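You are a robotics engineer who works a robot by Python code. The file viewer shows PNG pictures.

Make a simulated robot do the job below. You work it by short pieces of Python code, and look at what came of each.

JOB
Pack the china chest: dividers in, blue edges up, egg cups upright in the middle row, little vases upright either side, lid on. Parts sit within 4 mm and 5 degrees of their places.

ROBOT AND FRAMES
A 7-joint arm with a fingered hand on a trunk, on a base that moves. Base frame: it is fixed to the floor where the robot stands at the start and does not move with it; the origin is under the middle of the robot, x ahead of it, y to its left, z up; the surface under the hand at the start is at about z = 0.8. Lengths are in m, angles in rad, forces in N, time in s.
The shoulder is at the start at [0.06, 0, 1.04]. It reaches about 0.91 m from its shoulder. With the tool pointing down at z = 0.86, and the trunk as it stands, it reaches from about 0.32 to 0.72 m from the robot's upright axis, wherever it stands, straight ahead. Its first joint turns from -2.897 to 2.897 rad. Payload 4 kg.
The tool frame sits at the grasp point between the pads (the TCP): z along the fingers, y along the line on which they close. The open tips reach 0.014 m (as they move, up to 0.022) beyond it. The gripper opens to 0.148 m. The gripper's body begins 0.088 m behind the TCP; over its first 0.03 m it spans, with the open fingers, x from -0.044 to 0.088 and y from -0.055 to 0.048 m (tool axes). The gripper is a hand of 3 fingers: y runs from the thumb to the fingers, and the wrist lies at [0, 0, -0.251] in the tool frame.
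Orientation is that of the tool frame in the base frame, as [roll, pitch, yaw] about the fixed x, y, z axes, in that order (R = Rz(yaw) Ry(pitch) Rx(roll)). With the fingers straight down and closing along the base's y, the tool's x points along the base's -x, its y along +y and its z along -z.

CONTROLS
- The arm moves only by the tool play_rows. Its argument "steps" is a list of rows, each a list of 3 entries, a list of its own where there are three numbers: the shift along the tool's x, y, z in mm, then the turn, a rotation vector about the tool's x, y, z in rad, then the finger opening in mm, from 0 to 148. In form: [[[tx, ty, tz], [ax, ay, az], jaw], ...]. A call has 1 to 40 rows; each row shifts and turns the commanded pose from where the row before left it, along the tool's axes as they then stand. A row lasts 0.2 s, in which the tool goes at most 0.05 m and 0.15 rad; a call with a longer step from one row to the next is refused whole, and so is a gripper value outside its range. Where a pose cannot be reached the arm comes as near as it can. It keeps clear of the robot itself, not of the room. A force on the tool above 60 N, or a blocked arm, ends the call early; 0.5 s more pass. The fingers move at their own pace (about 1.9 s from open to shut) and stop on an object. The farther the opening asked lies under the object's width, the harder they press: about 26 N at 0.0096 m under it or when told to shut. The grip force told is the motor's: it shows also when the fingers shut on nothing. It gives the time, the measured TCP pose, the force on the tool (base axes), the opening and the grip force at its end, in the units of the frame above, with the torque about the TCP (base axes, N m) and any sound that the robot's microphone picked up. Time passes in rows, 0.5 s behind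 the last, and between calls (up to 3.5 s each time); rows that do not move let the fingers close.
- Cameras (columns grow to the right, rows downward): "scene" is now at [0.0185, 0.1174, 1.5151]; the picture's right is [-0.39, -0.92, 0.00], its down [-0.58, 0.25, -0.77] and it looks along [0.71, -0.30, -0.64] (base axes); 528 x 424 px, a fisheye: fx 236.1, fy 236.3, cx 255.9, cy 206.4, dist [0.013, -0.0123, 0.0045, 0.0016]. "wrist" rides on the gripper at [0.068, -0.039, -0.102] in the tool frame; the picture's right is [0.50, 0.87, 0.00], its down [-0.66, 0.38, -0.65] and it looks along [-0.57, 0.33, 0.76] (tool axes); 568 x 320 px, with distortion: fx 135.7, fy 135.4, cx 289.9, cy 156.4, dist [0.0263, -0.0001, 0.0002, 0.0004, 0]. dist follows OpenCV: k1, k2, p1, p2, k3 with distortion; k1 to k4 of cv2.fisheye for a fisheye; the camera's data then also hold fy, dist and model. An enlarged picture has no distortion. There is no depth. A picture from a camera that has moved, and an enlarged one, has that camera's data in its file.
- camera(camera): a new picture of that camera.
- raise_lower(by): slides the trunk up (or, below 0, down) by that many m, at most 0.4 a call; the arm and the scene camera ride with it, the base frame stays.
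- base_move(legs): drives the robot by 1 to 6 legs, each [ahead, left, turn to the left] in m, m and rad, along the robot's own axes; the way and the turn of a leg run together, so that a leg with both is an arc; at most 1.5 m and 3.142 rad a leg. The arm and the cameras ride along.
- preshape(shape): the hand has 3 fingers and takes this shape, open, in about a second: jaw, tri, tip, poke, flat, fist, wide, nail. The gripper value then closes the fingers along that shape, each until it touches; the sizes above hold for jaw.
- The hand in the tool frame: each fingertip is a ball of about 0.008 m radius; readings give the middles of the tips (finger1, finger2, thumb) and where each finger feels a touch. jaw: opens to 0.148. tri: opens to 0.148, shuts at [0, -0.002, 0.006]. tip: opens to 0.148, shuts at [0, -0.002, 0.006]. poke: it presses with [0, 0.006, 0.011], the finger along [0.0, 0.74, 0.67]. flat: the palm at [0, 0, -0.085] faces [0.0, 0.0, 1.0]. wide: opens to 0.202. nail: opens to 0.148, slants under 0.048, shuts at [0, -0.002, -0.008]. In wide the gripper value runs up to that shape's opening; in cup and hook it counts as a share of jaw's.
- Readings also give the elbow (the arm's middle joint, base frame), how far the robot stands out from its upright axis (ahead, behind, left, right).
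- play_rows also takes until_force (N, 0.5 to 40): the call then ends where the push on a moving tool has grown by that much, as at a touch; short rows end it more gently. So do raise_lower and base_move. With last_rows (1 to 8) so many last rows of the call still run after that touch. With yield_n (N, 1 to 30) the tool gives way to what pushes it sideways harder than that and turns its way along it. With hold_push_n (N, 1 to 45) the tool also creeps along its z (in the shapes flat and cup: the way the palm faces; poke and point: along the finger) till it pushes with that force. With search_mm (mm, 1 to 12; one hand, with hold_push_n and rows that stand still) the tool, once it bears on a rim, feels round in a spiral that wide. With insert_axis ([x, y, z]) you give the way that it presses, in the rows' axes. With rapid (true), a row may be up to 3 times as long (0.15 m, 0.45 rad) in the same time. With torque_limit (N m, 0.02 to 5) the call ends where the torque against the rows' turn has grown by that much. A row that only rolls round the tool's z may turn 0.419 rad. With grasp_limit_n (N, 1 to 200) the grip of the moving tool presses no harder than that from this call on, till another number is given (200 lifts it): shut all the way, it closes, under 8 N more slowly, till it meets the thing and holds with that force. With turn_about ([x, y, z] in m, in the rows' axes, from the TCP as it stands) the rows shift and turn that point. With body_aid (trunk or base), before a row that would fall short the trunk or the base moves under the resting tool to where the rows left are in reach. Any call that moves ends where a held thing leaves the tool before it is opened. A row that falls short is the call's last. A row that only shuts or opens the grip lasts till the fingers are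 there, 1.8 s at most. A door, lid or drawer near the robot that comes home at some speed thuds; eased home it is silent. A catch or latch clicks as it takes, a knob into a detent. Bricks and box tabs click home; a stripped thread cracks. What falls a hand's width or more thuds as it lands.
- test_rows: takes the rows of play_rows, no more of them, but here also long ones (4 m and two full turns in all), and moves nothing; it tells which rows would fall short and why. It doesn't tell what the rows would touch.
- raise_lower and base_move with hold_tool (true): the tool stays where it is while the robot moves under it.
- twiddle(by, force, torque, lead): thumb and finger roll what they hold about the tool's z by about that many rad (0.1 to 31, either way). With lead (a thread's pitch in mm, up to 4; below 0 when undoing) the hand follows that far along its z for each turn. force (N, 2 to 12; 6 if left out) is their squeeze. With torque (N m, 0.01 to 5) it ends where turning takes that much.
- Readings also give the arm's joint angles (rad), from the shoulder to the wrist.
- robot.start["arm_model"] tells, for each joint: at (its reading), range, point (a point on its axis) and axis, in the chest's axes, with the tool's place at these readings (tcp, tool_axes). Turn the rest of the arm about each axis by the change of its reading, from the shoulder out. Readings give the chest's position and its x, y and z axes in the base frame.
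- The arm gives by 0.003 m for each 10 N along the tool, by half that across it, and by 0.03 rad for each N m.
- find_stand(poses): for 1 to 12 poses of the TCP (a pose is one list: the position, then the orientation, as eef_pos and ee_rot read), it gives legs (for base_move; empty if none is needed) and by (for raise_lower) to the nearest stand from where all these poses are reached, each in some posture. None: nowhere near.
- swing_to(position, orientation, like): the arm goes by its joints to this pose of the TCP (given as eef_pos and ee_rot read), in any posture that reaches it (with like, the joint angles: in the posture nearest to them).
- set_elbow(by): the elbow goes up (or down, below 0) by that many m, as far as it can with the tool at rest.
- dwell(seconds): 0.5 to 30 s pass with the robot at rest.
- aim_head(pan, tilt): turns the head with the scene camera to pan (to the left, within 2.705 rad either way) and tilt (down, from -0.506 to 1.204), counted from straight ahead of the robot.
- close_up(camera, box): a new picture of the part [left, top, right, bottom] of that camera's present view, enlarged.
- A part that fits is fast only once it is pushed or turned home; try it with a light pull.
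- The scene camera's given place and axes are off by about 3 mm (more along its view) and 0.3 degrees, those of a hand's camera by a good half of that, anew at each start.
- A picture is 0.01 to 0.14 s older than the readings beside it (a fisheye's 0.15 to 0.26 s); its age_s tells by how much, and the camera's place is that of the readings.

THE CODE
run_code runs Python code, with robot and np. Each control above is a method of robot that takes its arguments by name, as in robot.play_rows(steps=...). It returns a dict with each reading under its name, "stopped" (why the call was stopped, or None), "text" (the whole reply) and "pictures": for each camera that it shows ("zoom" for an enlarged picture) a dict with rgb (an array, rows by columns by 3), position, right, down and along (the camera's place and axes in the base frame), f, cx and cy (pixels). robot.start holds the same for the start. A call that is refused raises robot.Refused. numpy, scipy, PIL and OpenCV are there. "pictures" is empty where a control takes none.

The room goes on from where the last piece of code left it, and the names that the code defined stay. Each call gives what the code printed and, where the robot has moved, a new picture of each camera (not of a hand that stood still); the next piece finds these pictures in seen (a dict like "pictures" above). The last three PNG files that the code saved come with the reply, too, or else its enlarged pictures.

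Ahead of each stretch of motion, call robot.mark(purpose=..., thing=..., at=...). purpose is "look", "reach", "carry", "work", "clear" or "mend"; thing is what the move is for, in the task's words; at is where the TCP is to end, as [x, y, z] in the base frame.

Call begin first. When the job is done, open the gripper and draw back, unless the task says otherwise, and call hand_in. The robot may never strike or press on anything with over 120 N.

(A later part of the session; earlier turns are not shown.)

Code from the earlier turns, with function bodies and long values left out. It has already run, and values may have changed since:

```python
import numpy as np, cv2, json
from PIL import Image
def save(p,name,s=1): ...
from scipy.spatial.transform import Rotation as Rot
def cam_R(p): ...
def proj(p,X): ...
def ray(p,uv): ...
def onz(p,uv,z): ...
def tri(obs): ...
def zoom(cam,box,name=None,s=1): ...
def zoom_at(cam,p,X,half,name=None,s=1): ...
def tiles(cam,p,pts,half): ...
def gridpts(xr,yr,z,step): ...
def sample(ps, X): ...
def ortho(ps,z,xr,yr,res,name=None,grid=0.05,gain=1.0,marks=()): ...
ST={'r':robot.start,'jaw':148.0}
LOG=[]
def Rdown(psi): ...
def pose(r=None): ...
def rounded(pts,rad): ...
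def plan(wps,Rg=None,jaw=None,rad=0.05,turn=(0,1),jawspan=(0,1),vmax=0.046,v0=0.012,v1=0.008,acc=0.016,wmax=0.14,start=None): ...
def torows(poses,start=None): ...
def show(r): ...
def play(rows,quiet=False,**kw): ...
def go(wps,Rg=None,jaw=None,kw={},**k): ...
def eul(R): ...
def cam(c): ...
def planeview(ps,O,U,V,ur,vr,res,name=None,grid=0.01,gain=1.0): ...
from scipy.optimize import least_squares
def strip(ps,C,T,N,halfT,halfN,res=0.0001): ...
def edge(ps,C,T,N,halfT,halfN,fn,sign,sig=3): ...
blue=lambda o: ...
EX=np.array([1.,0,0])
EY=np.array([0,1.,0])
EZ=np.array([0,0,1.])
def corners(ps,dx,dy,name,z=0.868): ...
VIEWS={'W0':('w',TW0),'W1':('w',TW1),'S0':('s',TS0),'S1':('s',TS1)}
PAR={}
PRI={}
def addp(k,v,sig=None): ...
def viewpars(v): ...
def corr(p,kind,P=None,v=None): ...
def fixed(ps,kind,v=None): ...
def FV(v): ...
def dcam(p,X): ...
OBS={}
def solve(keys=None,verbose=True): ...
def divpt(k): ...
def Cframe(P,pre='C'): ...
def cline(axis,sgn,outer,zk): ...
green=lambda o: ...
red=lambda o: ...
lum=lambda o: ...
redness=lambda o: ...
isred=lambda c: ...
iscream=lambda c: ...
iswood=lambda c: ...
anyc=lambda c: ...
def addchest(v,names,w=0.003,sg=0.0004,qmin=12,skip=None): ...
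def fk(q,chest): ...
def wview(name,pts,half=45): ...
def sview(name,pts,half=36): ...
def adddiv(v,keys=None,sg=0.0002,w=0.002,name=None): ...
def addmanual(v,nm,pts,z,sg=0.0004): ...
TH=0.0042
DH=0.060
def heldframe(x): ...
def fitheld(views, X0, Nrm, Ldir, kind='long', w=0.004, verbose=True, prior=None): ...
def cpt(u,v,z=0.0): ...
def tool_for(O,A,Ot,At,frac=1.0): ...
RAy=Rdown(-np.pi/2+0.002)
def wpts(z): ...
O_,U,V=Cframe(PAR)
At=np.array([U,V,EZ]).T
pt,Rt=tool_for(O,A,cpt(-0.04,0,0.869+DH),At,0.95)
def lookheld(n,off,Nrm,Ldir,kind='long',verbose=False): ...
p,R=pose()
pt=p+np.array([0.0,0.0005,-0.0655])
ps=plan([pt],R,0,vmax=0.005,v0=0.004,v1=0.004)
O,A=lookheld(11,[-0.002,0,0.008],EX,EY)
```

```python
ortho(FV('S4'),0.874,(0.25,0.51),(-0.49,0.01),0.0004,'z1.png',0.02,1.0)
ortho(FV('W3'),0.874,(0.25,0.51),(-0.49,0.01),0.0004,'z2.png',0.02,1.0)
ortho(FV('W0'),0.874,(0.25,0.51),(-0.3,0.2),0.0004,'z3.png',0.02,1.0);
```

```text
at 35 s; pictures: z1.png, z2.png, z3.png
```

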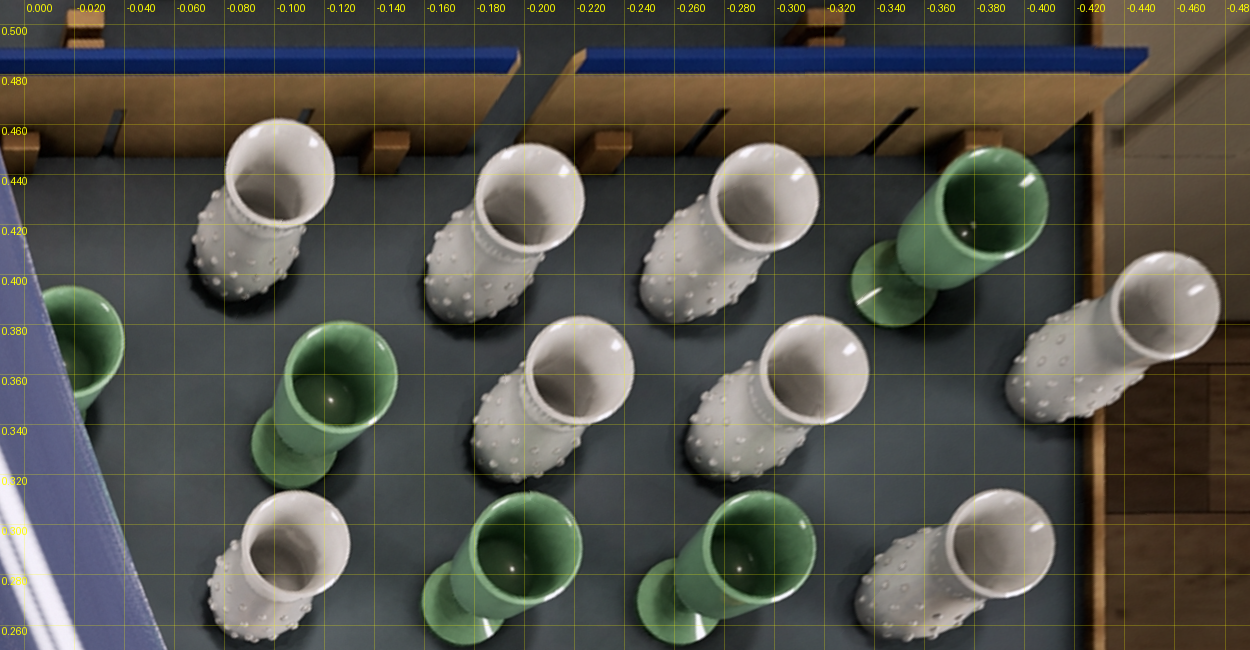

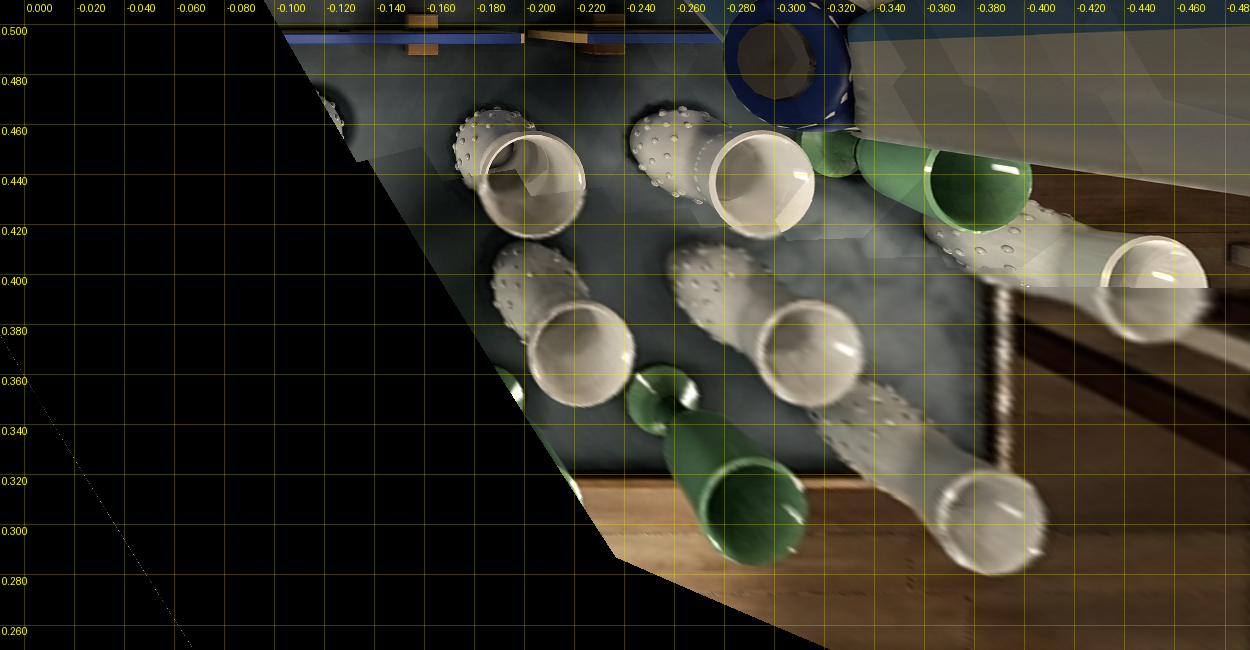

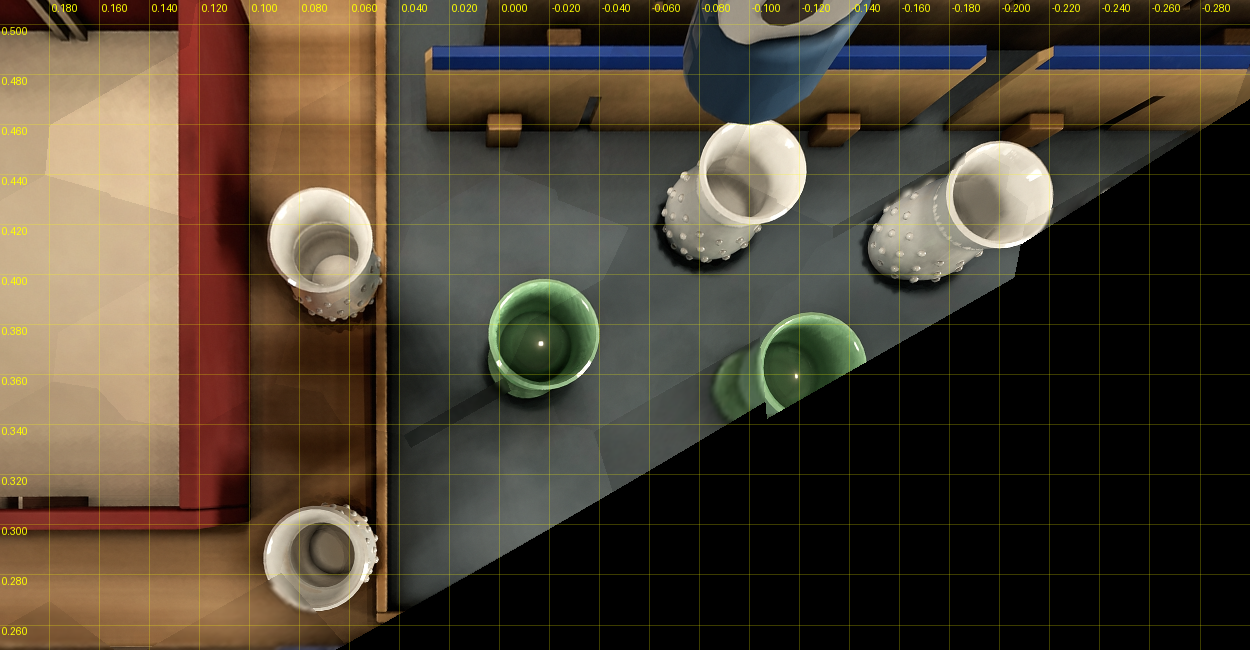

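```python
def ringfit(ps,c,z,r0,w=0.004,verbose=False,kind='v',rfix=None):
    # outer rim edge seen against the background, on the side away from the camera
    o=ps[0]['position']; c=np.array([c[0],c[1],z],float); r=r0
    for it in range(3):
        a0=np.arctan2(c[1]-o[1],c[0]-o[0]); pts=[]
        for a in a0+np.radians(np.arange(-100,101,8)):
            N=np.array([np.cos(a),np.sin(a),0]); T=np.array([-N[1],N[0],0])
            fn=(lambda o_:o_[:,1]+o_[:,2]*0.5) if kind=='v' else (lambda o_:2*o_[:,1]-o_[:,0]*1.2-o_[:,2]*0.4)
            e,q=edge(ps,c+N*r,T,N,0.0006,w,fn,-1)
            if e is not None and q>20: pts.append((c+N*(r+e))[:2])
        if len(pts)<8: return None
        pts=np.array(pts)
        s=least_squares(lambda x:np.r_[np.hypot(*(pts-x[:2]).T)-x[2],(x[2]-r0)*(30 if rfix else 0.3)]/0.0003,np.r_[c[:2],r],loss='cauchy',x_scale=1e-3)
        c[:2]=s.x[:2]; r=s.x[2]; w=max(0.002,w*0.6)
    inl=int((np.abs(s.fun[:-1])<2).sum())
    return c,r,inl
CUP0={'v1':(0.4405,-0.102),'v2':(0.4305,-0.2025),'v3':(0.431,-0.296),'v4':(0.3615,-0.222),'v5':(0.3615,-0.316),'v6':(0.387,-0.4565),'v7':(0.2915,-0.1085),'v8':(0.292,-0.390),
      'e1':(0.373,-0.0175),'e2':(0.359,-0.1265),'e3':(0.291,-0.2005),'e4':(0.291,-0.294),'e5':(0.428,-0.387)}
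S4v=FV('S4'); CUP={}
for k,c in CUP0.items():
    z=0.868 if k[0]=='v' else 0.865
    d=np.array([c[0],c[1],0.874])-S4v[0]['position']; CUP[k]=S4v[0]['position']+d*(z-S4v[0]['position'][2])/d[2]
CUP['v9']=np.array([0.417,0.074,0.862]); CUP['v10']=np.array([0.2855,0.075,0.862])
vs={v:FV(v) for v in ('S4','S1','W0','W1','W2','W3')}
for k,c in CUP.items():
    obs=[]; txt=''
    for v,ps in vs.items():
        f=ringfit(ps,c,c[2],0.0215 if k[0]=='v' else 0.0223,0.003,kind=k[0])
        if f and f[2]>=17: obs.append((ps[0],proj(ps[0],f[0]))); txt+=f' {v}:{np.round(f[0][:2]*1000,1)} r{f[1]*1000:.1f}'
    if len(obs)>=2 and len({tuple(np.round(o[0]['position'],2)) for o in obs})>1:
        X,res=tri(obs); print(k,np.round(X,4),res,txt)
    else: print(k,'-',txt)
```

```text
v1 [ 0.4448 -0.1037  0.868 ] [0.0001 0.0001 0.0001]  S4:[ 444.9 -103.8] r22.0 S1:[ 444.9 -103.8] r22.0 W0:[ 444.7 -103.6] r21.9
v2 [ 0.4349 -0.2047  0.8679] [0.0002 0.0002 0.0007 0.0001 0.001 ]  S4:[ 434.8 -204.5] r22.1 W0:[ 434.8 -204.4] r22.0 W1:[ 435.6 -204.5] r21.9 W2:[ 435.1 -204.5] r21.8 W3:[ 434.  -205.3] r22.1
v3 [ 0.4349 -0.2994  0.8681] [0.0001 0.0003 0.0004]  S4:[ 435.1 -299.5] r21.9 W2:[ 435.3 -299.2] r21.9 W3:[ 434.5 -299.6] r22.3
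v4 [ 0.3652 -0.2248  0.8681] [0.     0.0007 0.0008]  S4:[ 365.2 -224.8] r21.9 W1:[ 366.  -224.4] r21.8 W3:[ 364.2 -225.3] r22.0
v5 [ 0.3651 -0.3192  0.8684] [0.     0.0002 0.0009 0.0002 0.0007]  S4:[ 365.3 -319.5] r21.9 S1:[ 365.5 -319.7] r21.9 W1:[ 366.  -318.8] r21.8 W2:[ 364.6 -319.7] r20.8 W3:[ 364.  -320.1] r21.7
v6 [ 0.391  -0.461   0.8683] [0.0002 0.0004 0.0004 0.0001]  S4:[ 391.3 -461.4] r21.8 S1:[ 391.5 -461.7] r21.6 W2:[ 390.8 -460.7] r21.6 W3:[ 390.8 -461.3] r22.4
v7 -  S4:[ 294.8 -110.1] r22.0
v8 [ 0.2955 -0.3946  0.8681] [0.0003 0.0003 0.0006 0.0005]  S4:[ 295.2 -394.7] r21.9 S1:[ 295.9 -394.8] r21.9 W1:[ 296.2 -393.8] r21.7 W3:[ 294.5 -395.3] r21.9
e1 [ 0.3785 -0.0189  0.8649] [0.0002 0.0001 0.0001]  S4:[378.5 -19.1] r22.7 S1:[378.4 -18.8] r22.9 W0:[378.5 -18.7] r22.9
e2 -  S4:[ 364.1 -129.6] r22.9
e3 -  S4:[ 294.9 -204.8] r22.7
e4 [ 0.2955 -0.2997  0.8641] [0.0001 0.0001 0.0008 0.0008]  S4:[ 295.  -299.1] r23.0 S1:[ 295.2 -299.2] r22.9 W1:[ 297.5 -298. ] r22.7 W3:[ 295.3 -299.7] r22.6
e5 -  S4:[ 434.7 -393.5] r22.9 S1:[ 434.5 -393.6] r22.9
v9 [0.4198 0.074  0.8599] [0.0002 0.0002]  S1:[418.4  73.9] r21.9 W0:[419.3  73.8] r21.2
v10 [0.2857 0.0757 0.8621] [0.0001 0.0001]  S1:[285.7  75.6] r22.1 W0:[285.7  75.8] r21.9
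at 35 s; pictures: none, as the robot has not moved
```

```python
def integrate(p,R,rows):
    for t,a,j in rows:
        p=p+R@np.array(t)/1000; R=R@Rot.from_rotvec(a).as_matrix()
    return p,R
p,R=np.array([0.378,0.063,1.058]),Rdown(0)
for rows,kw,r in LOG:
    p,R=integrate(p,R,rows); q,Q=pose(r)
    print(r['time_s'],np.round(q,3),'err',np.round((q-p)*1000,1),np.round(Rot.from_matrix(Q@R.T).as_rotvec()*1000,1),r['contact_force'],'STOP' if r['stopped'] else '')
    if r['stopped']: p=np.array([p[0],p[1],q[2]-0.0015])
```

```text
3.3 [ 0.532 -0.199  0.944] err [-1.2 -1.1 -0.3] [0.4 1.6 0.6] [0.1, 0.3, -0.7] 
4.6 [ 0.539 -0.195  0.886] err [-0.9 -1.4 -0.6] [-0.6 -1.  -0.2] [0.0, 0.2, -1.2] 
6.8 [ 0.539 -0.194  0.86 ] err [-0.7 -0.3 -0.8] [-1.6 -3.6 -1. ] [-0.3, -1.2, -0.2] 
8.7 [ 0.541 -0.194  0.954] err [ 1.   0.4 -1.4] [-0.6  0.  -0.8] [0.0, -0.4, -0.7] 
12.3 [0.468 0.325 0.938] err [ 0.4 -0.9 -2.7] [ 0.4  3.6 -2. ] [-0.4, 0.1, -0.4] 
14.0 [0.466 0.326 0.91 ] err [-1.  -1.2  0.1] [-5.1 -0.5 -2.4] [-0.7, 1.0, -1.3] 
16.1 [0.467 0.324 0.883] err [-0.3 -1.8 25.4] [-5.1 -0.5 -2.4] [0.4, 1.1, 0.3] STOP
17.8 [0.468 0.326 0.86 ] err [ 1.  -0.5  4.8] [-3.1 -1.5 -2.4] [-0.7, -0.8, 5.9] 
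19.4 [0.467 0.325 0.856] err [ 0.3 -0.7 -0.3] [-5.1 -0.5 -2.4] [0.6, 0.0, 0.3] 
23.6 [ 0.581 -0.234  0.858] err [ 1.  -0.1  0.7] [-1.1  2.1 -1.2] [0.0, -0.4, 0.0] 
25.5 [ 0.578 -0.236  0.859] err [ 0.7 -2.   0.8] [-3.  -1.1 -2.2] [-0.2, 1.5, 0.2] 
30.0 [0.384 0.327 0.939] err [-0.8  1.7 -0.7] [-2.1 -1.5 -1. ] [0.0, 0.4, -1.2] 
31.4 [0.386 0.324 0.921] err [-1.9  0.8 -0.5] [ 0.9 -4.2 -1.2] [0.1, 0.0, -1.0] 
34.6 [0.386 0.323 0.858] err [-1.  -1.3  2.1] [ 1.9 -4.2 -4.2] [-1.6, 2.0, 1.6]
at 35 s; pictures: none, as the robot has not moved
```

```python
CMD={'p':p+np.array([-0.0002,-0.0004,-0.0003]),'R':Rot.from_rotvec([-0.0015,-0.0008,-0.0016]).as_matrix()@R}
def cmd(): return CMD['p'].copy(),CMD['R'].copy()
def run(poses,quiet=False,**kw):
    rows=torows(poses,cmd()); assert len(rows)<=40,len(rows)
    r=play(rows,quiet=quiet,**kw); q,Q=pose(r)
    if r['stopped']:
        # the command lies on the path, where the tool got
        P=np.array([CMD['p']]+[a[0] for a in poses]); best=None
        for i in range(len(P)-1):
            d=P[i+1]-P[i]; t=np.clip((q-P[i])@d/max(d@d,1e-12),0,1); e=np.linalg.norm(P[i]+t*d-q)
            if best is None or e<best[0]: best=(e,P[i]+t*d,poses[i][1],poses[i][2])
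        CMD['p'],CMD['R']=best[1],best[2]; ST['jaw']=best[3]
    else:
        CMD['p'],CMD['R']=poses[-1][0].copy(),poses[-1][1].copy()
        e=q-CMD['p']; w=Rot.from_matrix(Q@CMD['R'].T).as_rotvec()
        if not quiet: print('    err mm',np.round(e*1000,1),np.round(w*1000,1))
        if np.linalg.norm(r['contact_force'])<1.8 and np.linalg.norm(e)<0.006:
            CMD['p']+=0.15*e; CMD['R']=Rot.from_rotvec(0.15*w).as_matrix()@CMD['R']
    return r
def path(wps,Rg=None,jaw=None,start=None,j0=None,**k):
    old=ST['jaw']
    if j0 is not None: ST['jaw']=j0
    out=plan(wps,Rg,jaw,start=start or cmd(),**k); ST['jaw']=old
    return out
def still(jaw,start=None,n=1):
    p,R=start or cmd(); return [(p,R,jaw)]*n
robot.mark(purpose='clear',thing='second long divider',at=[0.386,0.323,0.93])
r=run(still(26))
g=np.array([PAR['r1ax']-0.0021+0.0036,PAR['r1ay']+0.008,0.8615])
robot.mark(purpose='reach',thing='first short divider',at=g.tolist())
p,R=cmd()
r=run(path([[p[0],p[1],0.93],[g[0],g[1],0.93],[g[0],g[1],0.885]],RAy,24,rad=[0.04,0.035],turn=(0.1,0.6),v1=0.008,acc=0.016))
print(g,r['fingertips'])
v=wview('W12',gridpts((0.42,0.63),(-0.3,0.0),0.865,0.05))
ortho(v,0.8665,(0.41,0.64),(-0.25,0.03),0.0003,'z1.png',0.01,1.4);
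```

```text
t 36.2 pos [0.3879 0.3236 0.8564] psi -1.5465 zaxis [-0.0127  0.0047 -0.9999] F [-0.5, -1.0, 0.5] T [0.0, -0.01, 0.0] gap 0.0265 grip 0.0 stopped None
    mean force: [-0.69, 0.73, 0.84] | joints allow a turn about the tool's z of: [3.142, -4.538]
    err mm [0.6 0.  0.7] [ 2.4 -3.4 -2.6]
t 39.7 pos [ 0.5005 -0.0776  0.8859] psi -1.5646 zaxis [-0.0026 -0.002  -1.    ] F [-0.2, 0.5, 0.2] T [-0.01, -0.02, 0.0] gap 0.0238 grip 0.1 stopped None
    joints allow a turn about the tool's z of: [4.014, -3.665]
    err mm [1.8 1.2 0.9] [-2.   2.6  4.2]
[ 0.49872799 -0.07880828  0.8615    ] [[0.0174, 0.0107, 0.0057], [-0.0164, 0.0103, 0.0054], [0.0005, -0.0196, 0.0055]]
W12 35 cam in tool [ 0.0669 -0.0373 -0.1023]
at 40 s; pictures: scene, wrist, z1.png
```

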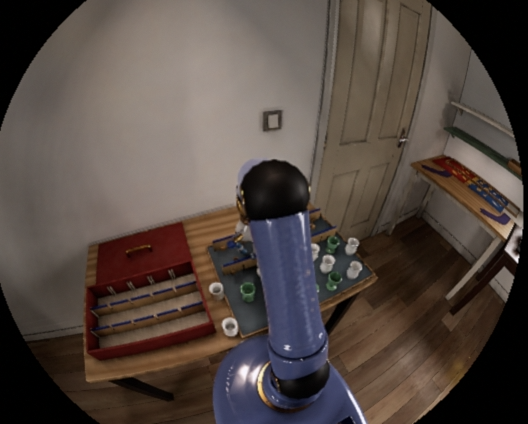

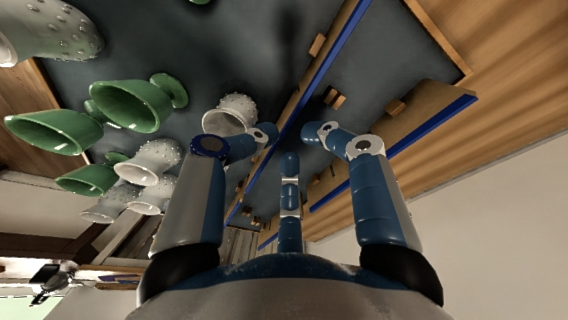

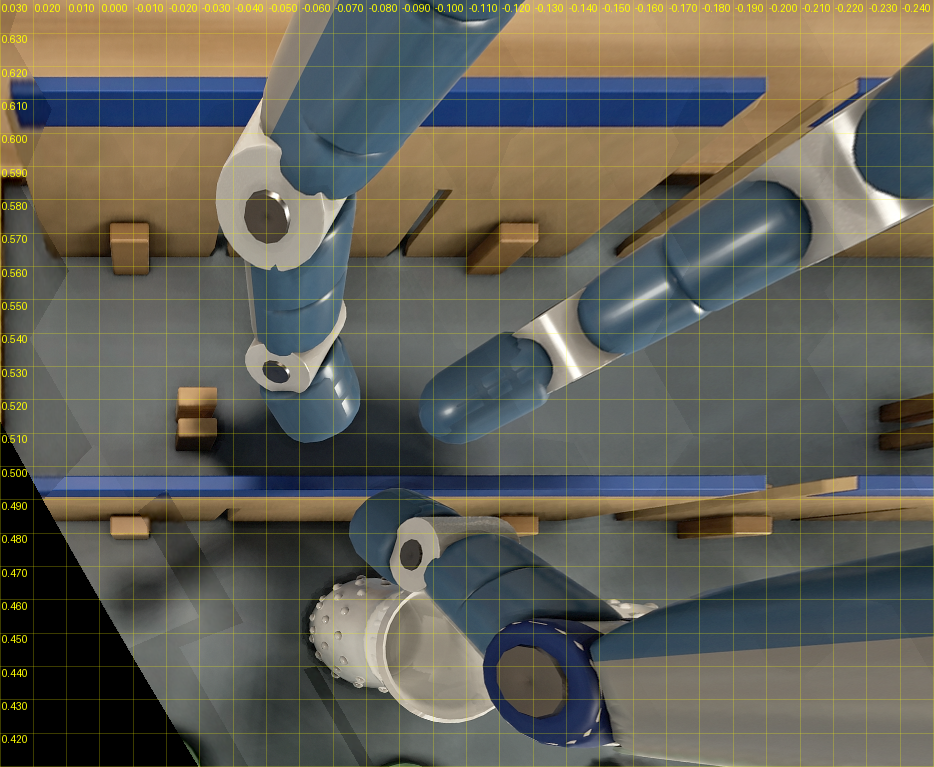

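```python
p,R=cmd()
ps=path([[p[0]-0.0012,p[1]-0.0005,0.861]],RAy,24,v0=0.01,v1=0.006)
r=run(ps+still(0,ps[-1][:2]))
print(r['fingertips'])
zoom('wrist',[190,70,390,183],'z2.png',2);
```

```text
t 41.9 pos [ 0.4982 -0.079   0.861 ] psi -1.5646 zaxis [-0.0026 -0.002  -1.    ] F [-0.5, 0.6, 0.5] T [0.05, 0.04, 0.0] gap 0.0033 grip 26.3 stopped None
    touch: [[0.0037, 0.001, 0.0052], [-0.0031, 0.0014, 0.0056], [-0.0006, -0.0048, 0.0062]] | joints allow a turn about the tool's z of: [4.014, -3.665]
    err mm [0.4 0.1 0. ] [-2.   2.6  4.2]
[[0.0048, 0.0032, 0.0053], [-0.006, 0.0036, 0.0047], [-0.0001, -0.0101, 0.0059]]
at 42 s; pictures: scene, wrist, z2.png
```

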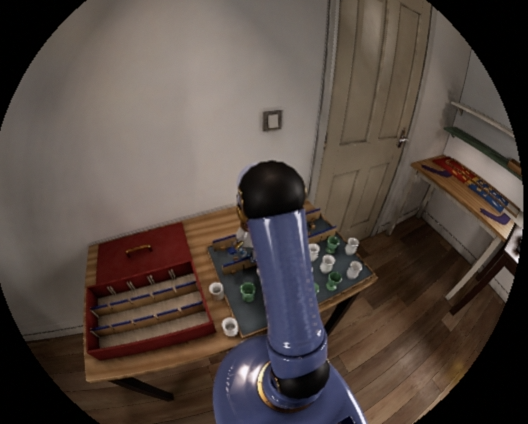

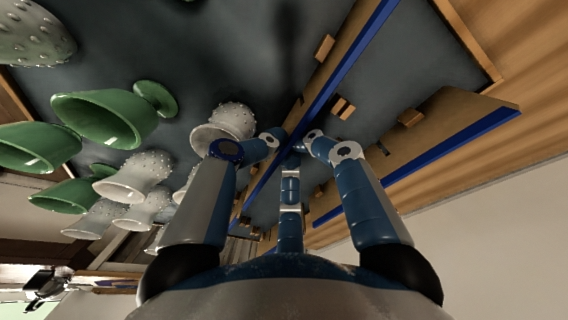

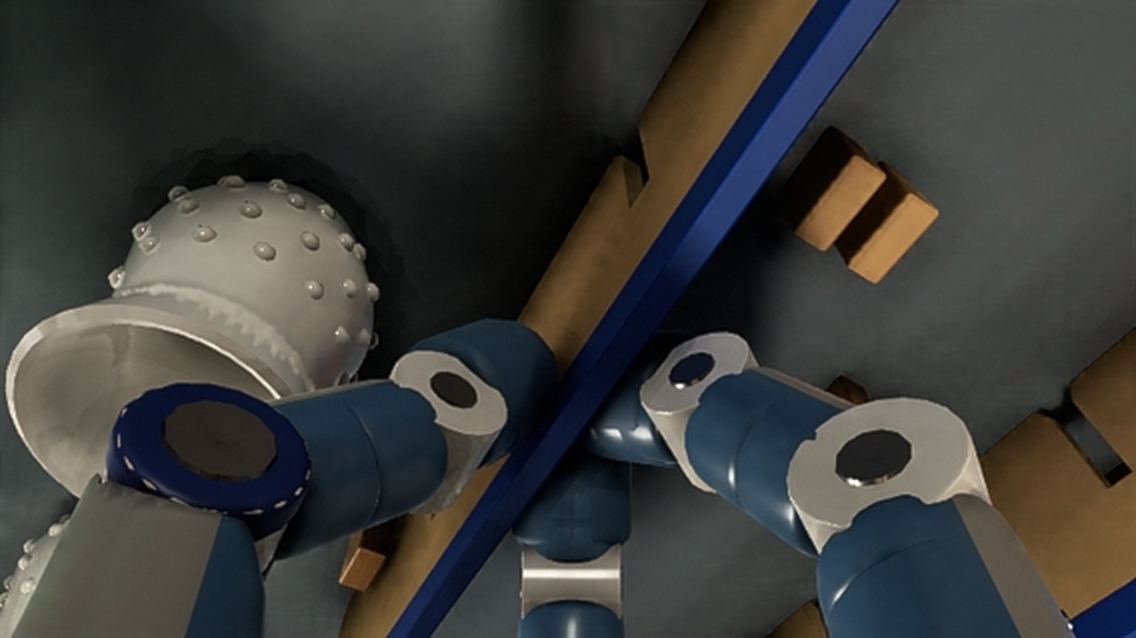

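```python
v=wview('W13',[CUP[k]-[0,0,0.03] for k in ('v1','e1','e2','v7','v10','v4')],half=60)
R0c=Rdown(PAR['Cyaw'])
t=cpt(-0.0078,0.12+0.003)
robot.mark(purpose='carry',thing='first short divider',at=[t[0],t[1],0.86])
p,R=cmd()
r=run(path([[p[0],p[1],0.962],[t[0]+0.006,t[1]-0.04,0.962],[t[0],t[1],0.954],[t[0],t[1],0.941]],R0c,0,rad=[0.028,0.03,0.01],turn=(0.14,0.93),v0=0.008,acc=0.012))
print(r['fingertips'])
def wpts(z): 
    p,R=pose(); return [p+R@np.array([a,-0.003,b]) for a in np.arange(-0.13,0.1,0.035) for b in (-0.006,0.05)]
v=wview('W14',gridpts((0.34,0.56),(0.36,0.54),0.86,0.04)+wpts(0))
s=sview('S14',gridpts((0.3,0.56),(0.15,0.54),0.87,0.09))
p,R=pose()
O,A=fitheld(['W14','S14'],p+[0.0078,-0.003,0.006],EY,-EX,'short',verbose=True)
print('targets',cpt(-0.114,0.12),cpt(0.114,0.12))
ortho(v,0.866,(0.3,0.58),(0.34,0.6),0.0003,'z1.png',0.02,1.4)
ortho(s,0.866,(0.26,0.66),(0.2,0.62),0.0004,'z2.png',0.02,1.4);
```

```text
W13 4 cam in tool [ 0.0681 -0.039  -0.1021]
t 46.3 pos [0.4149 0.4473 0.9412] psi -0.0016 zaxis [ 1.e-03  6.e-04 -1.e+00] F [-0.8, 0.1, 0.2] T [-0.03, -0.01, 0.01] gap 0.0034 grip 25.6 stopped None
    touch: [-, -, [0.0004, -0.0042, 0.0053]] | joints allow a turn about the tool's z of: [4.014, -2.793]
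    err mm [-1.3 -0.4  0.2] [ 0.6 -1.  -3.1]
[[0.0048, 0.0032, 0.0053], [-0.005, 0.0045, 0.0046], [0.0, -0.009, 0.0051]]
W14 56 cam in tool [ 0.0673 -0.0378 -0.1017]
S14 p [(0.114, 0.1)]
S14 t [(-0.102, -0.0), (-0.082, 0.0), (-0.062, 0.6), (-0.022, 0.0), (0.038, -0.0), (0.058, -0.1), (0.078, -0.1), (0.098, -0.2)]
S14 b [(-0.102, -0.3), (-0.082, -0.3), (-0.062, -0.2), (-0.022, -0.4), (0.018, -0.5), (0.038, -0.3), (0.058, -0.4), (0.078, -0.4), (0.098, -0.4)]
S14 e [(-0.102, 0.7), (-0.082, 0.6), (-0.022, 0.1), (-0.002, 0.7), (0.018, 0.6), (0.038, 0.8), (0.058, -0.0), (0.078, 0.6), (0.098, 0.6)]
W14 p [(-0.114, 0.1)]
W14 t [(-0.102, 0.0), (-0.082, 0.1), (-0.062, 0.1), (-0.042, 0.1), (-0.022, 0.1), (0.038, 0.0), (0.058, 0.0), (0.078, 0.0), (0.098, 0.2)]
W14 b [(-0.102, -0.0), (-0.082, 0.0), (-0.062, 0.0), (-0.042, -0.0), (-0.022, -0.1), (0.018, -0.1), (0.038, -0.0), (0.058, -0.0), (0.078, -0.0), (0.098, 0.2)]
W14 e [(-0.102, 0.0), (-0.082, -0.5), (-0.042, -0.5), (0.018, -0.4), (0.058, -0.0), (0.078, 0.1), (0.098, 0.0)]
top centre [0.4268 0.4465 0.9457] rotvec [0.0026 0.0194 0.0003] bottom ends [0.3117 0.4466 0.8879] [0.5396 0.4467 0.8835]
targets [0.31003133 0.44449509 0.        ] [0.53803107 0.44484267 0.        ]
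at 46 s; pictures: scene, wrist, z1.png, z2.png
```

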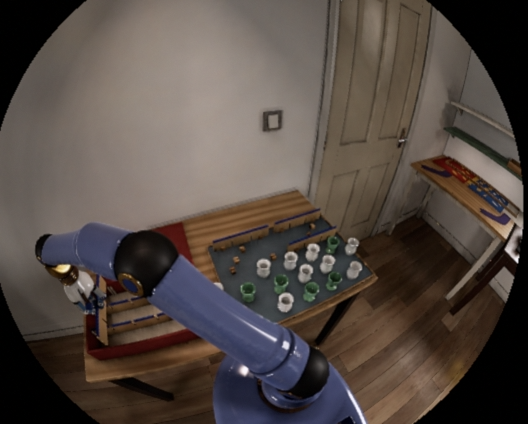

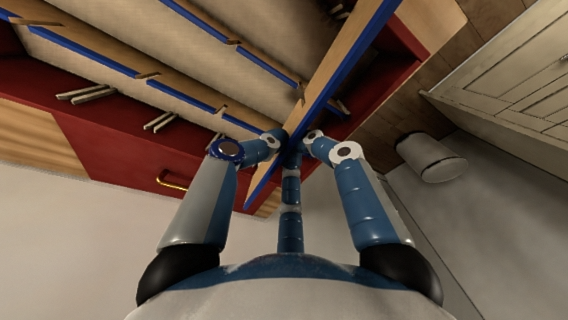

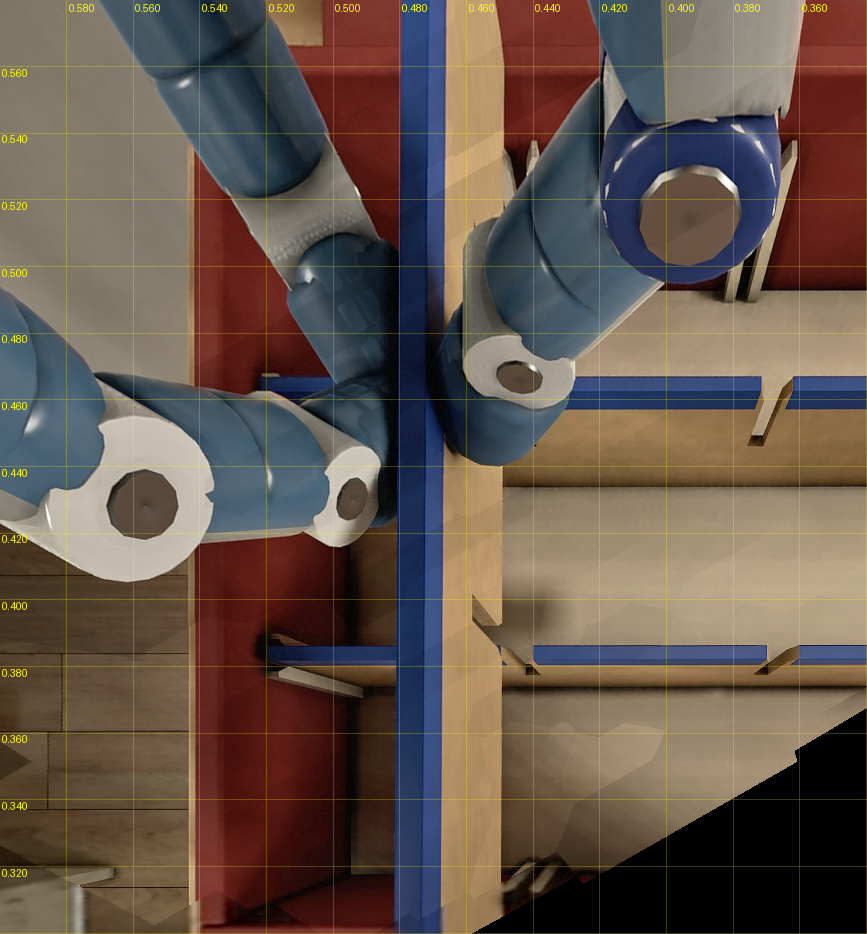

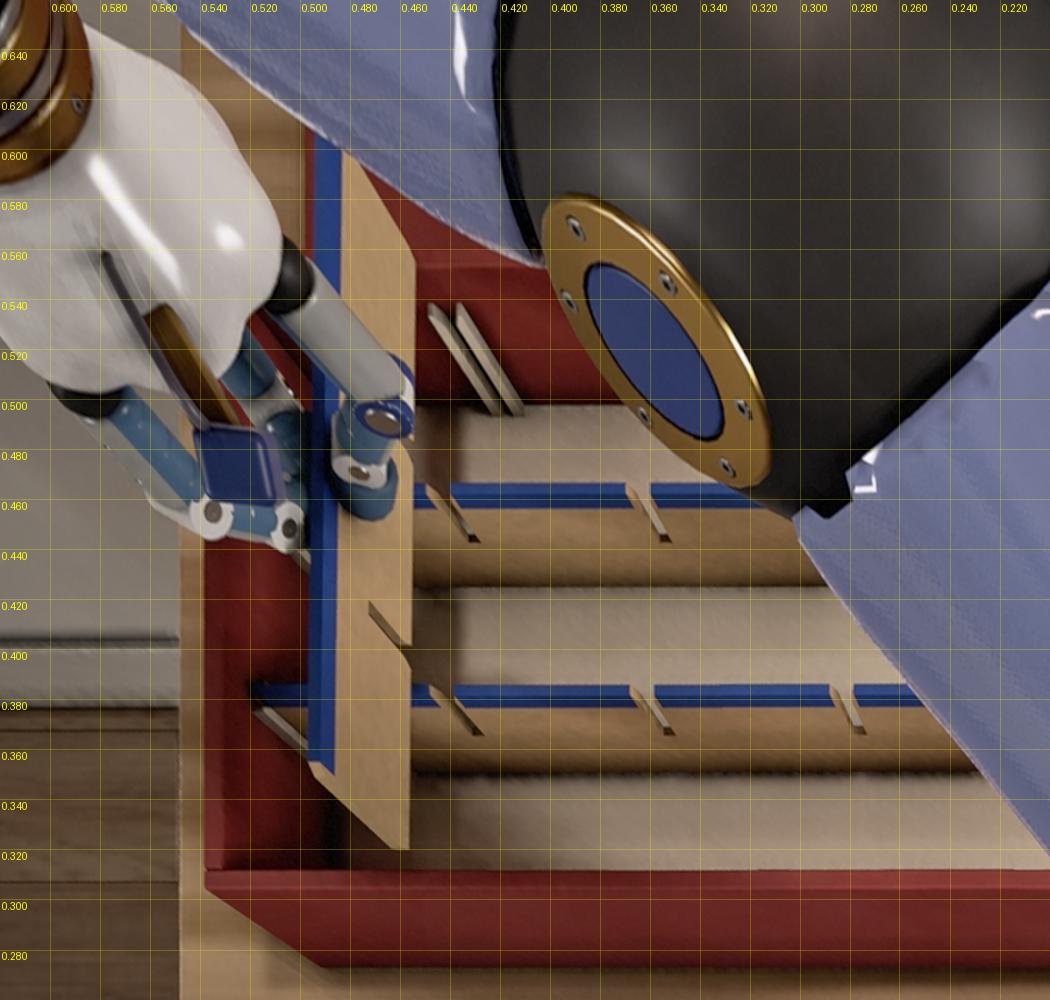

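```python
def faceview(v,O,A,name,sd=-1,half=0.125):
    ps=FV(v); o=ps[0]['position']; sd=np.sign((o-O)@A[:,0])
    return planeview(ps,O+A[:,0]*sd*TH/2,A[:,1],-A[:,2],(-half,half),(-0.012,0.075),0.0002,name,0.01,1.3)
a=faceview('W14',O,A,None); b=faceview('S14',O,A,None)
im=Image.new('RGB',(a.width,a.height*2)); im.paste(a,(0,0)); im.paste(b,(0,a.height)); im.save('z1.png')
addchest('W14',['farfloor','leftfloor','nearfloor','farin','leftout','leftin'],0.003)
```

```text
W14 {'farfloor': [-0.1, -0.1, -0.2, -0.2, 0.1], 'leftfloor': [], 'nearfloor': [], 'farin': [-0.6, -0.6, -0.4, -0.6, -0.2, 0.0], 'leftout': [1.8, 1.7, 1.6], 'leftin': [1.2, 1.3]}
at 46 s; pictures: z1.png
```

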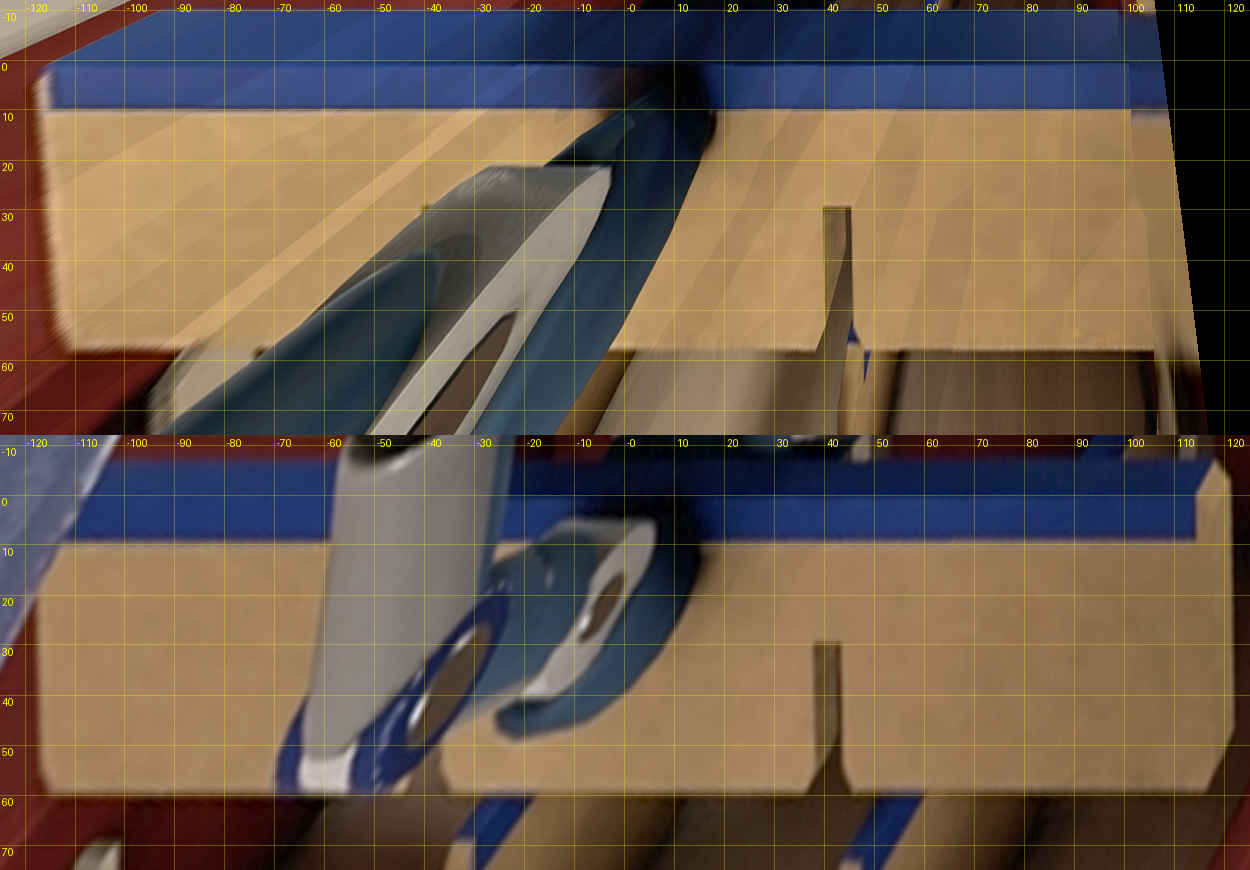

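```python
for k,(u,vv) in {'LF':(0.04,0.0003),'LN':(-0.04,0.0)}.items():
    addp(k+'u',u,0.0005); addp(k+'v',vv,0.001)
addp('Lz',0.866,0.002)
def seatpt(k,l,sd):
    def f(P):
        O,U,V=Cframe(P); return O+U*(P[k+'u']+sd*TH/2)+V*(P[k+'v']+l(P))+EZ*P['Lz']
    return f
def seatline(k,sd):
    def f(P):
        O,U,V=Cframe(P); return O+U*(P[k+'u']+sd*TH/2)+EZ*P['Lz'],V
    return f
SEAT={}
for k in ('LF','LN'):
    for i in range(4):
        for s in (1,-1):
            for sd in (1,-1):
                SEAT[(k,i,s,sd)]=seatpt(k,(lambda P,i=i,s=s:P['Dpitch']*(1.5-i)+s*P['Dslot']),sd)
def addseat(v,w=0.003,slots=(0,1,2,3)):
    ps=FV(v); o=ps[0]['position']; O,U,V=Cframe(PAR); got=[]; sg=0.0002 if VIEWS[v][0]=='w' else 0.0003
    for (k,i,s,sd),f in SEAT.items():
        X=f(PAR)
        if np.sign((X-o)@U)!=sd: continue
        OBS.pop((v,k,i,s),None)
        if i not in slots: continue
        N=U*sd
        e,q=edge(ps,X+V*s*0.008,V,N,0.002,w,blue,-1)
        if e is None or q<25: continue
        e2,q2=edge(ps,X+N*(e-0.002),N,V,0.0008,w,blue,s)
        if e2 is None or q2<25: continue
        OBS[(v,k,i,s)]=(v,dcam(ps[0],X+N*e+V*e2),f,'p',sg); got.append((k,i,s,round(e*sd*1000,1),round(e2*1000,1)))
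    return got
def solveview(v,st=0.0008,sr=0.0015):
    names=[v+'_t'+a for a in 'xyz']+[v+'_r'+a for a in 'xyz']; obs=[(k,o) for k,o in OBS.items() if o[0]==v]
    if VIEWS[v][0]=='w':
        for n in names: PRI[n]=(0,st if '_t' in n else sr)
    ms=[o[2](PAR) for k,o in obs]
    def res(x,det=False):
        P=dict(PAR); P.update(zip(names,x)); o,Rc=corr(VIEWS[v][1][0],VIEWS[v][0],P,v); out=[]; dd=[]
        for (k,(_,d,fn,typ,sg)),m in zip(obs,ms):
            dw=Rc@d
            if typ=='p': e=np.cross(m-o,dw)
            else: n=np.cross(dw,m[1]); e=[(m[0]-o)@n/np.linalg.norm(n)]
            out+=[a/sg for a in e]; dd.append((k,np.linalg.norm(e)))
        if det: return dd
        out=np.array(out); out=np.sign(out)*np.sqrt(2*np.log1p(out**2/2)+1e-18)
        return np.r_[out,[x[i]/PRI[n][1] for i,n in enumerate(names)]]
    s=least_squares(res,[PAR[n] for n in names],x_scale=1e-3); PAR.update(zip(names,map(float,s.x)))
    dd=res(s.x,True)
    for k,e in dd:
        if e>0.0012: del OBS[k]
    print(v,'n',len(dd),'bad',sum(e>0.0012 for k,e in dd),'corr',np.round(s.x*1000,1))
for v in VIEWS:
    if v[0]=='W':
        for a in 'xyz': PRI[v+'_t'+a]=(0,0.0007); PRI[v+'_r'+a]=(0,0.0015)
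print(addseat('W14')); print(addseat('S14')); print([g for g in addseat('W9') if g[0]=='LF'])
for k in [k for k in OBS if k[0]=='W9' and k[1]=='LN']: del OBS[k]
addchest('S14',['farfloor','nearin','leftout','farin','nearbot'],0.003)
adddiv('W12',keys=['r1','r4'])
_=solve(['w','s','C','T','L','D'])
print({k:round(v*1000,1) for k,v in PAR.items() if k[:3] in('W14','W12')})
```

```text
[('LF', 1, 1, 1.0, 2.0), ('LF', 1, -1, 1.0, 1.9), ('LF', 2, 1, 0.6, 1.7), ('LF', 2, -1, 0.4, 1.7), ('LF', 3, 1, 0.7, 2.0), ('LN', 0, -1, 0.3, 0.5), ('LN', 1, 1, 0.3, 0.7), ('LN', 1, -1, 0.4, 0.6)]
[('LF', 0, -1, 0.8, 0.1), ('LF', 1, 1, 0.4, 0.2), ('LF', 1, -1, 0.4, -0.1), ('LN', 0, -1, 0.2, -1.1), ('LN', 1, 1, 0.1, -1.0), ('LN', 1, -1, 0.1, -1.3), ('LN', 2, 1, 0.1, -1.0), ('LN', 2, -1, 0.1, -1.3)]
[('LF', 0, 1, 0.6, 0.1), ('LF', 0, -1, 1.2, -0.2), ('LF', 1, 1, 1.1, -0.0), ('LF', 1, -1, 1.0, -0.1), ('LF', 2, -1, 0.7, -2.3)]
S14 {'farfloor': [0.1], 'nearin': [-0.1, -0.1, 0.1, 0.1], 'leftout': [0.0, 0.0, -0.1, -0.1], 'farin': [0.2], 'nearbot': [-0.2, -0.0, -0.0, 0.1, 0.3]}
W12 {'r1aR': (0.4, -0.2), 'r1bL': (0.4, 0.1), 'r4aL': (0.3, 0.2), 'r4aR': (0.8, -0.5), 'r4bL': (0.8, -0.2), 'r4bR': (0.6, -0.4)}
cost 138.3 n 418
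wtx=-0.1±0.3  wrx=-2.6±0.8  wty=-0.4±1.0  wry=-2.9±1.1  wtz=5.2±1.2  wrz=3.2±1.1  stx=5.3±0.9  srx=-3.0±1.1  sty=-1.6±1.4  sry=3.0±1.1  stz=-0.8±1.2  srz=-2.4±0.9  Dz=865.5±1.5  Dpitch=80.0±0.1  Dslot=4.8±0.0  DhalfL=195.1±0.3  DhalfS=114.1±0.2  Dyaw=1.4±1.4  Cx=424.0±0.5  Cy=325.5±0.5  Cyaw=1.8±1.3  Ca=198.0±0.3  Cb=118.1±0.2  Ct=7.5±0.2  Czt=878.7±1.4  Czf=805.4±1.5  Tz=800.2±1.6  LFu=40.0±0.3  LFv=0.2±0.2  LNu=-40.4±0.2  LNv=-1.3±0.2  Lz=866.4±1.4
bad [(('W0', 'nearin', -0.18), [-1.1]), (('W4', 'nearin2', -0.02), [0.7]), (('W9', 'LF', 2, -1), [0.8, -0.8])]
{'W12_tx': -0.2, 'W12_rx': -0.2, 'W12_ty': -0.0, 'W12_ry': -0.6, 'W12_tz': -0.0, 'W12_rz': 0.2, 'W14_tx': -0.3, 'W14_rx': 0.7, 'W14_ty': -0.2, 'W14_ry': -0.4, 'W14_tz': -0.8, 'W14_rz': -0.2}
at 46 s; pictures: none, as the robot has not moved
```

```python
def fitshort(views,X0,A0,w=0.004,verbose=True):
    x=np.r_[X0,0,0,0.]; half=PAR['DhalfS']
    for it in range(4):
        O,Rm=heldframe(x); A=Rm@A0; obs=[]
        def Wd(n,l,u): return O+A@np.array([n,l,u])
        for v in views:
            ps=FV(v); o=ps[0]['position']; sd=np.sign((O-o)@A[:,0]); sg=0.0003 if VIEWS[v][0]=='w' else 0.0005
            def line(loc,ax,fn,sign,qm,tag,ref,ww,ht=0.003):
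                C=Wd(*loc); T=A[:,ax]; M=np.cross(C-o,T); M/=np.linalg.norm(M); M*=np.sign(M@ref)
                e,q=edge(ps,C,T,M,ht,ww,fn,sign)
                if e is None or q<qm: return
                d=C+M*e-o; obs.append((tag,o,d/np.linalg.norm(d),np.array(loc),sg,v,ax))
            woodf=lambda o_:300*(o_[:,1]-o_[:,2])/(o_[:,0]+o_[:,1]+o_[:,2]+10)
            for l in np.arange(-0.105,0.106,0.015):
                line((sd*TH/2,l,0),1,blue,-1,25,'t',A[:,0]*sd+A[:,2],w)
                line((-sd*TH/2,l,-0.0097),1,blue,1,30,'b',A[:,2]+sd*A[:,0],w*0.6)
                if it>0 and abs(abs(l)-0.04)>0.009: line((-sd*TH/2,l,-0.0595),1,woodf,1,2.5,'e',A[:,2]+sd*A[:,0],w*0.6)
            for s in (1,-1):
                line((0,s*half,0),0,blue,-1,25,'end',A[:,1]*s,w,0.0008)
                if it>0:
                    for u in (-0.035,-0.042,-0.049):
                        for s2 in (1,-1): line((-sd*TH/2,s*0.04+s2*0.0027,u),2,lum,1,10,'slot',A[:,1]*s2,0.0022,0.002)
                    line((-sd*TH/2,s*0.04,-0.0295),1,lum,1,10,'slottop',A[:,2]+sd*A[:,0],0.002,0.0012)
        def res(x,det=False):
            O,Rm=heldframe(x); A=Rm@A0; out=[]; dd=[]
            for t,o,d,loc,sg,v,ax in obs:
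                n=np.cross(d,A[:,ax]); e=(O+A@loc-o)@n/np.linalg.norm(n); out.append(e/sg); dd.append((v,t,round(float(e)*1000,1)))
            if det: return dd
            return np.r_[out,(x[:3]-X0)/0.003,x[3:]/0.04]
        s=least_squares(res,x,x_scale=1e-3,loss='cauchy',f_scale=1.2); x=s.x; w=max(w*0.7,0.002)
    O,Rm=heldframe(x); A=Rm@A0
    if verbose:
        dd=res(x,True)
        for v in views: print(v,{t:[d[2] for d in dd if d[0]==v and d[1]==t] for t in ('t','b','e','end','slot','slottop')})
    O_,U,V=Cframe(PAR); loc=lambda X:np.round([(X-O_)@U*1000,(X-O_)@V*1000,X[2]*1000],1)
    print('top',loc(O),'rot',np.round(Rot.from_matrix(A@np.array([V,-U,EZ])).as_rotvec(),4),'bottom near',loc(O+A@[0,half,-DH]),'far',loc(O+A@[0,-half,-DH]))
    return O,A
O_,U,V=Cframe(PAR); AS=np.array([V,-U,EZ]).T
O,A=fitshort(['W14','S14'],O,AS)
a=faceview('W14',O,A,None); b=faceview('S14',O,A,None)
im=Image.new('RGB',(a.width,a.height*2)); im.paste(a,(0,0)); im.paste(b,(0,a.height)); im.save('z1.png')
```

```text
W14 {'t': [0.2, 0.2, 0.2, 0.2, 0.2, 0.2, 0.2, 0.2, 0.2, 0.2, 0.2], 'b': [-0.3, -0.1, -0.0, -0.0, -0.1, -0.1, -0.1, -0.1, -0.1, -0.1, -0.0, -0.1], 'e': [0.3, -0.6], 'end': [], 'slot': [0.2, 0.1, 0.1, 0.0, -0.0, -0.1, 1.6], 'slottop': [0.0]}
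S14 {'t': [-0.2, -0.1, -0.1, 0.2, -0.1, 0.0, -0.1, -0.1, -0.1], 'b': [-0.3, -0.3, -0.2, -0.1, -0.2, -0.2, -0.2, -0.2, -0.3, -0.2], 'e': [-0.1, 0.0, 0.1, 0.1, 0.1, 0.1, 0.1, 0.2], 'end': [-0.2], 'slot': [0.1, -0.1, -0.0, -0.1, -0.1, -0.3, -0.8, 0.8], 'slottop': [0.3]}
top [ -1.8 117.3 953.2] rot [ 0.0324  0.0217 -0.0012] bottom near [-117.1  119.3  895.7] far [111.  119.1 890.8]
at 46 s; pictures: z1.png
```

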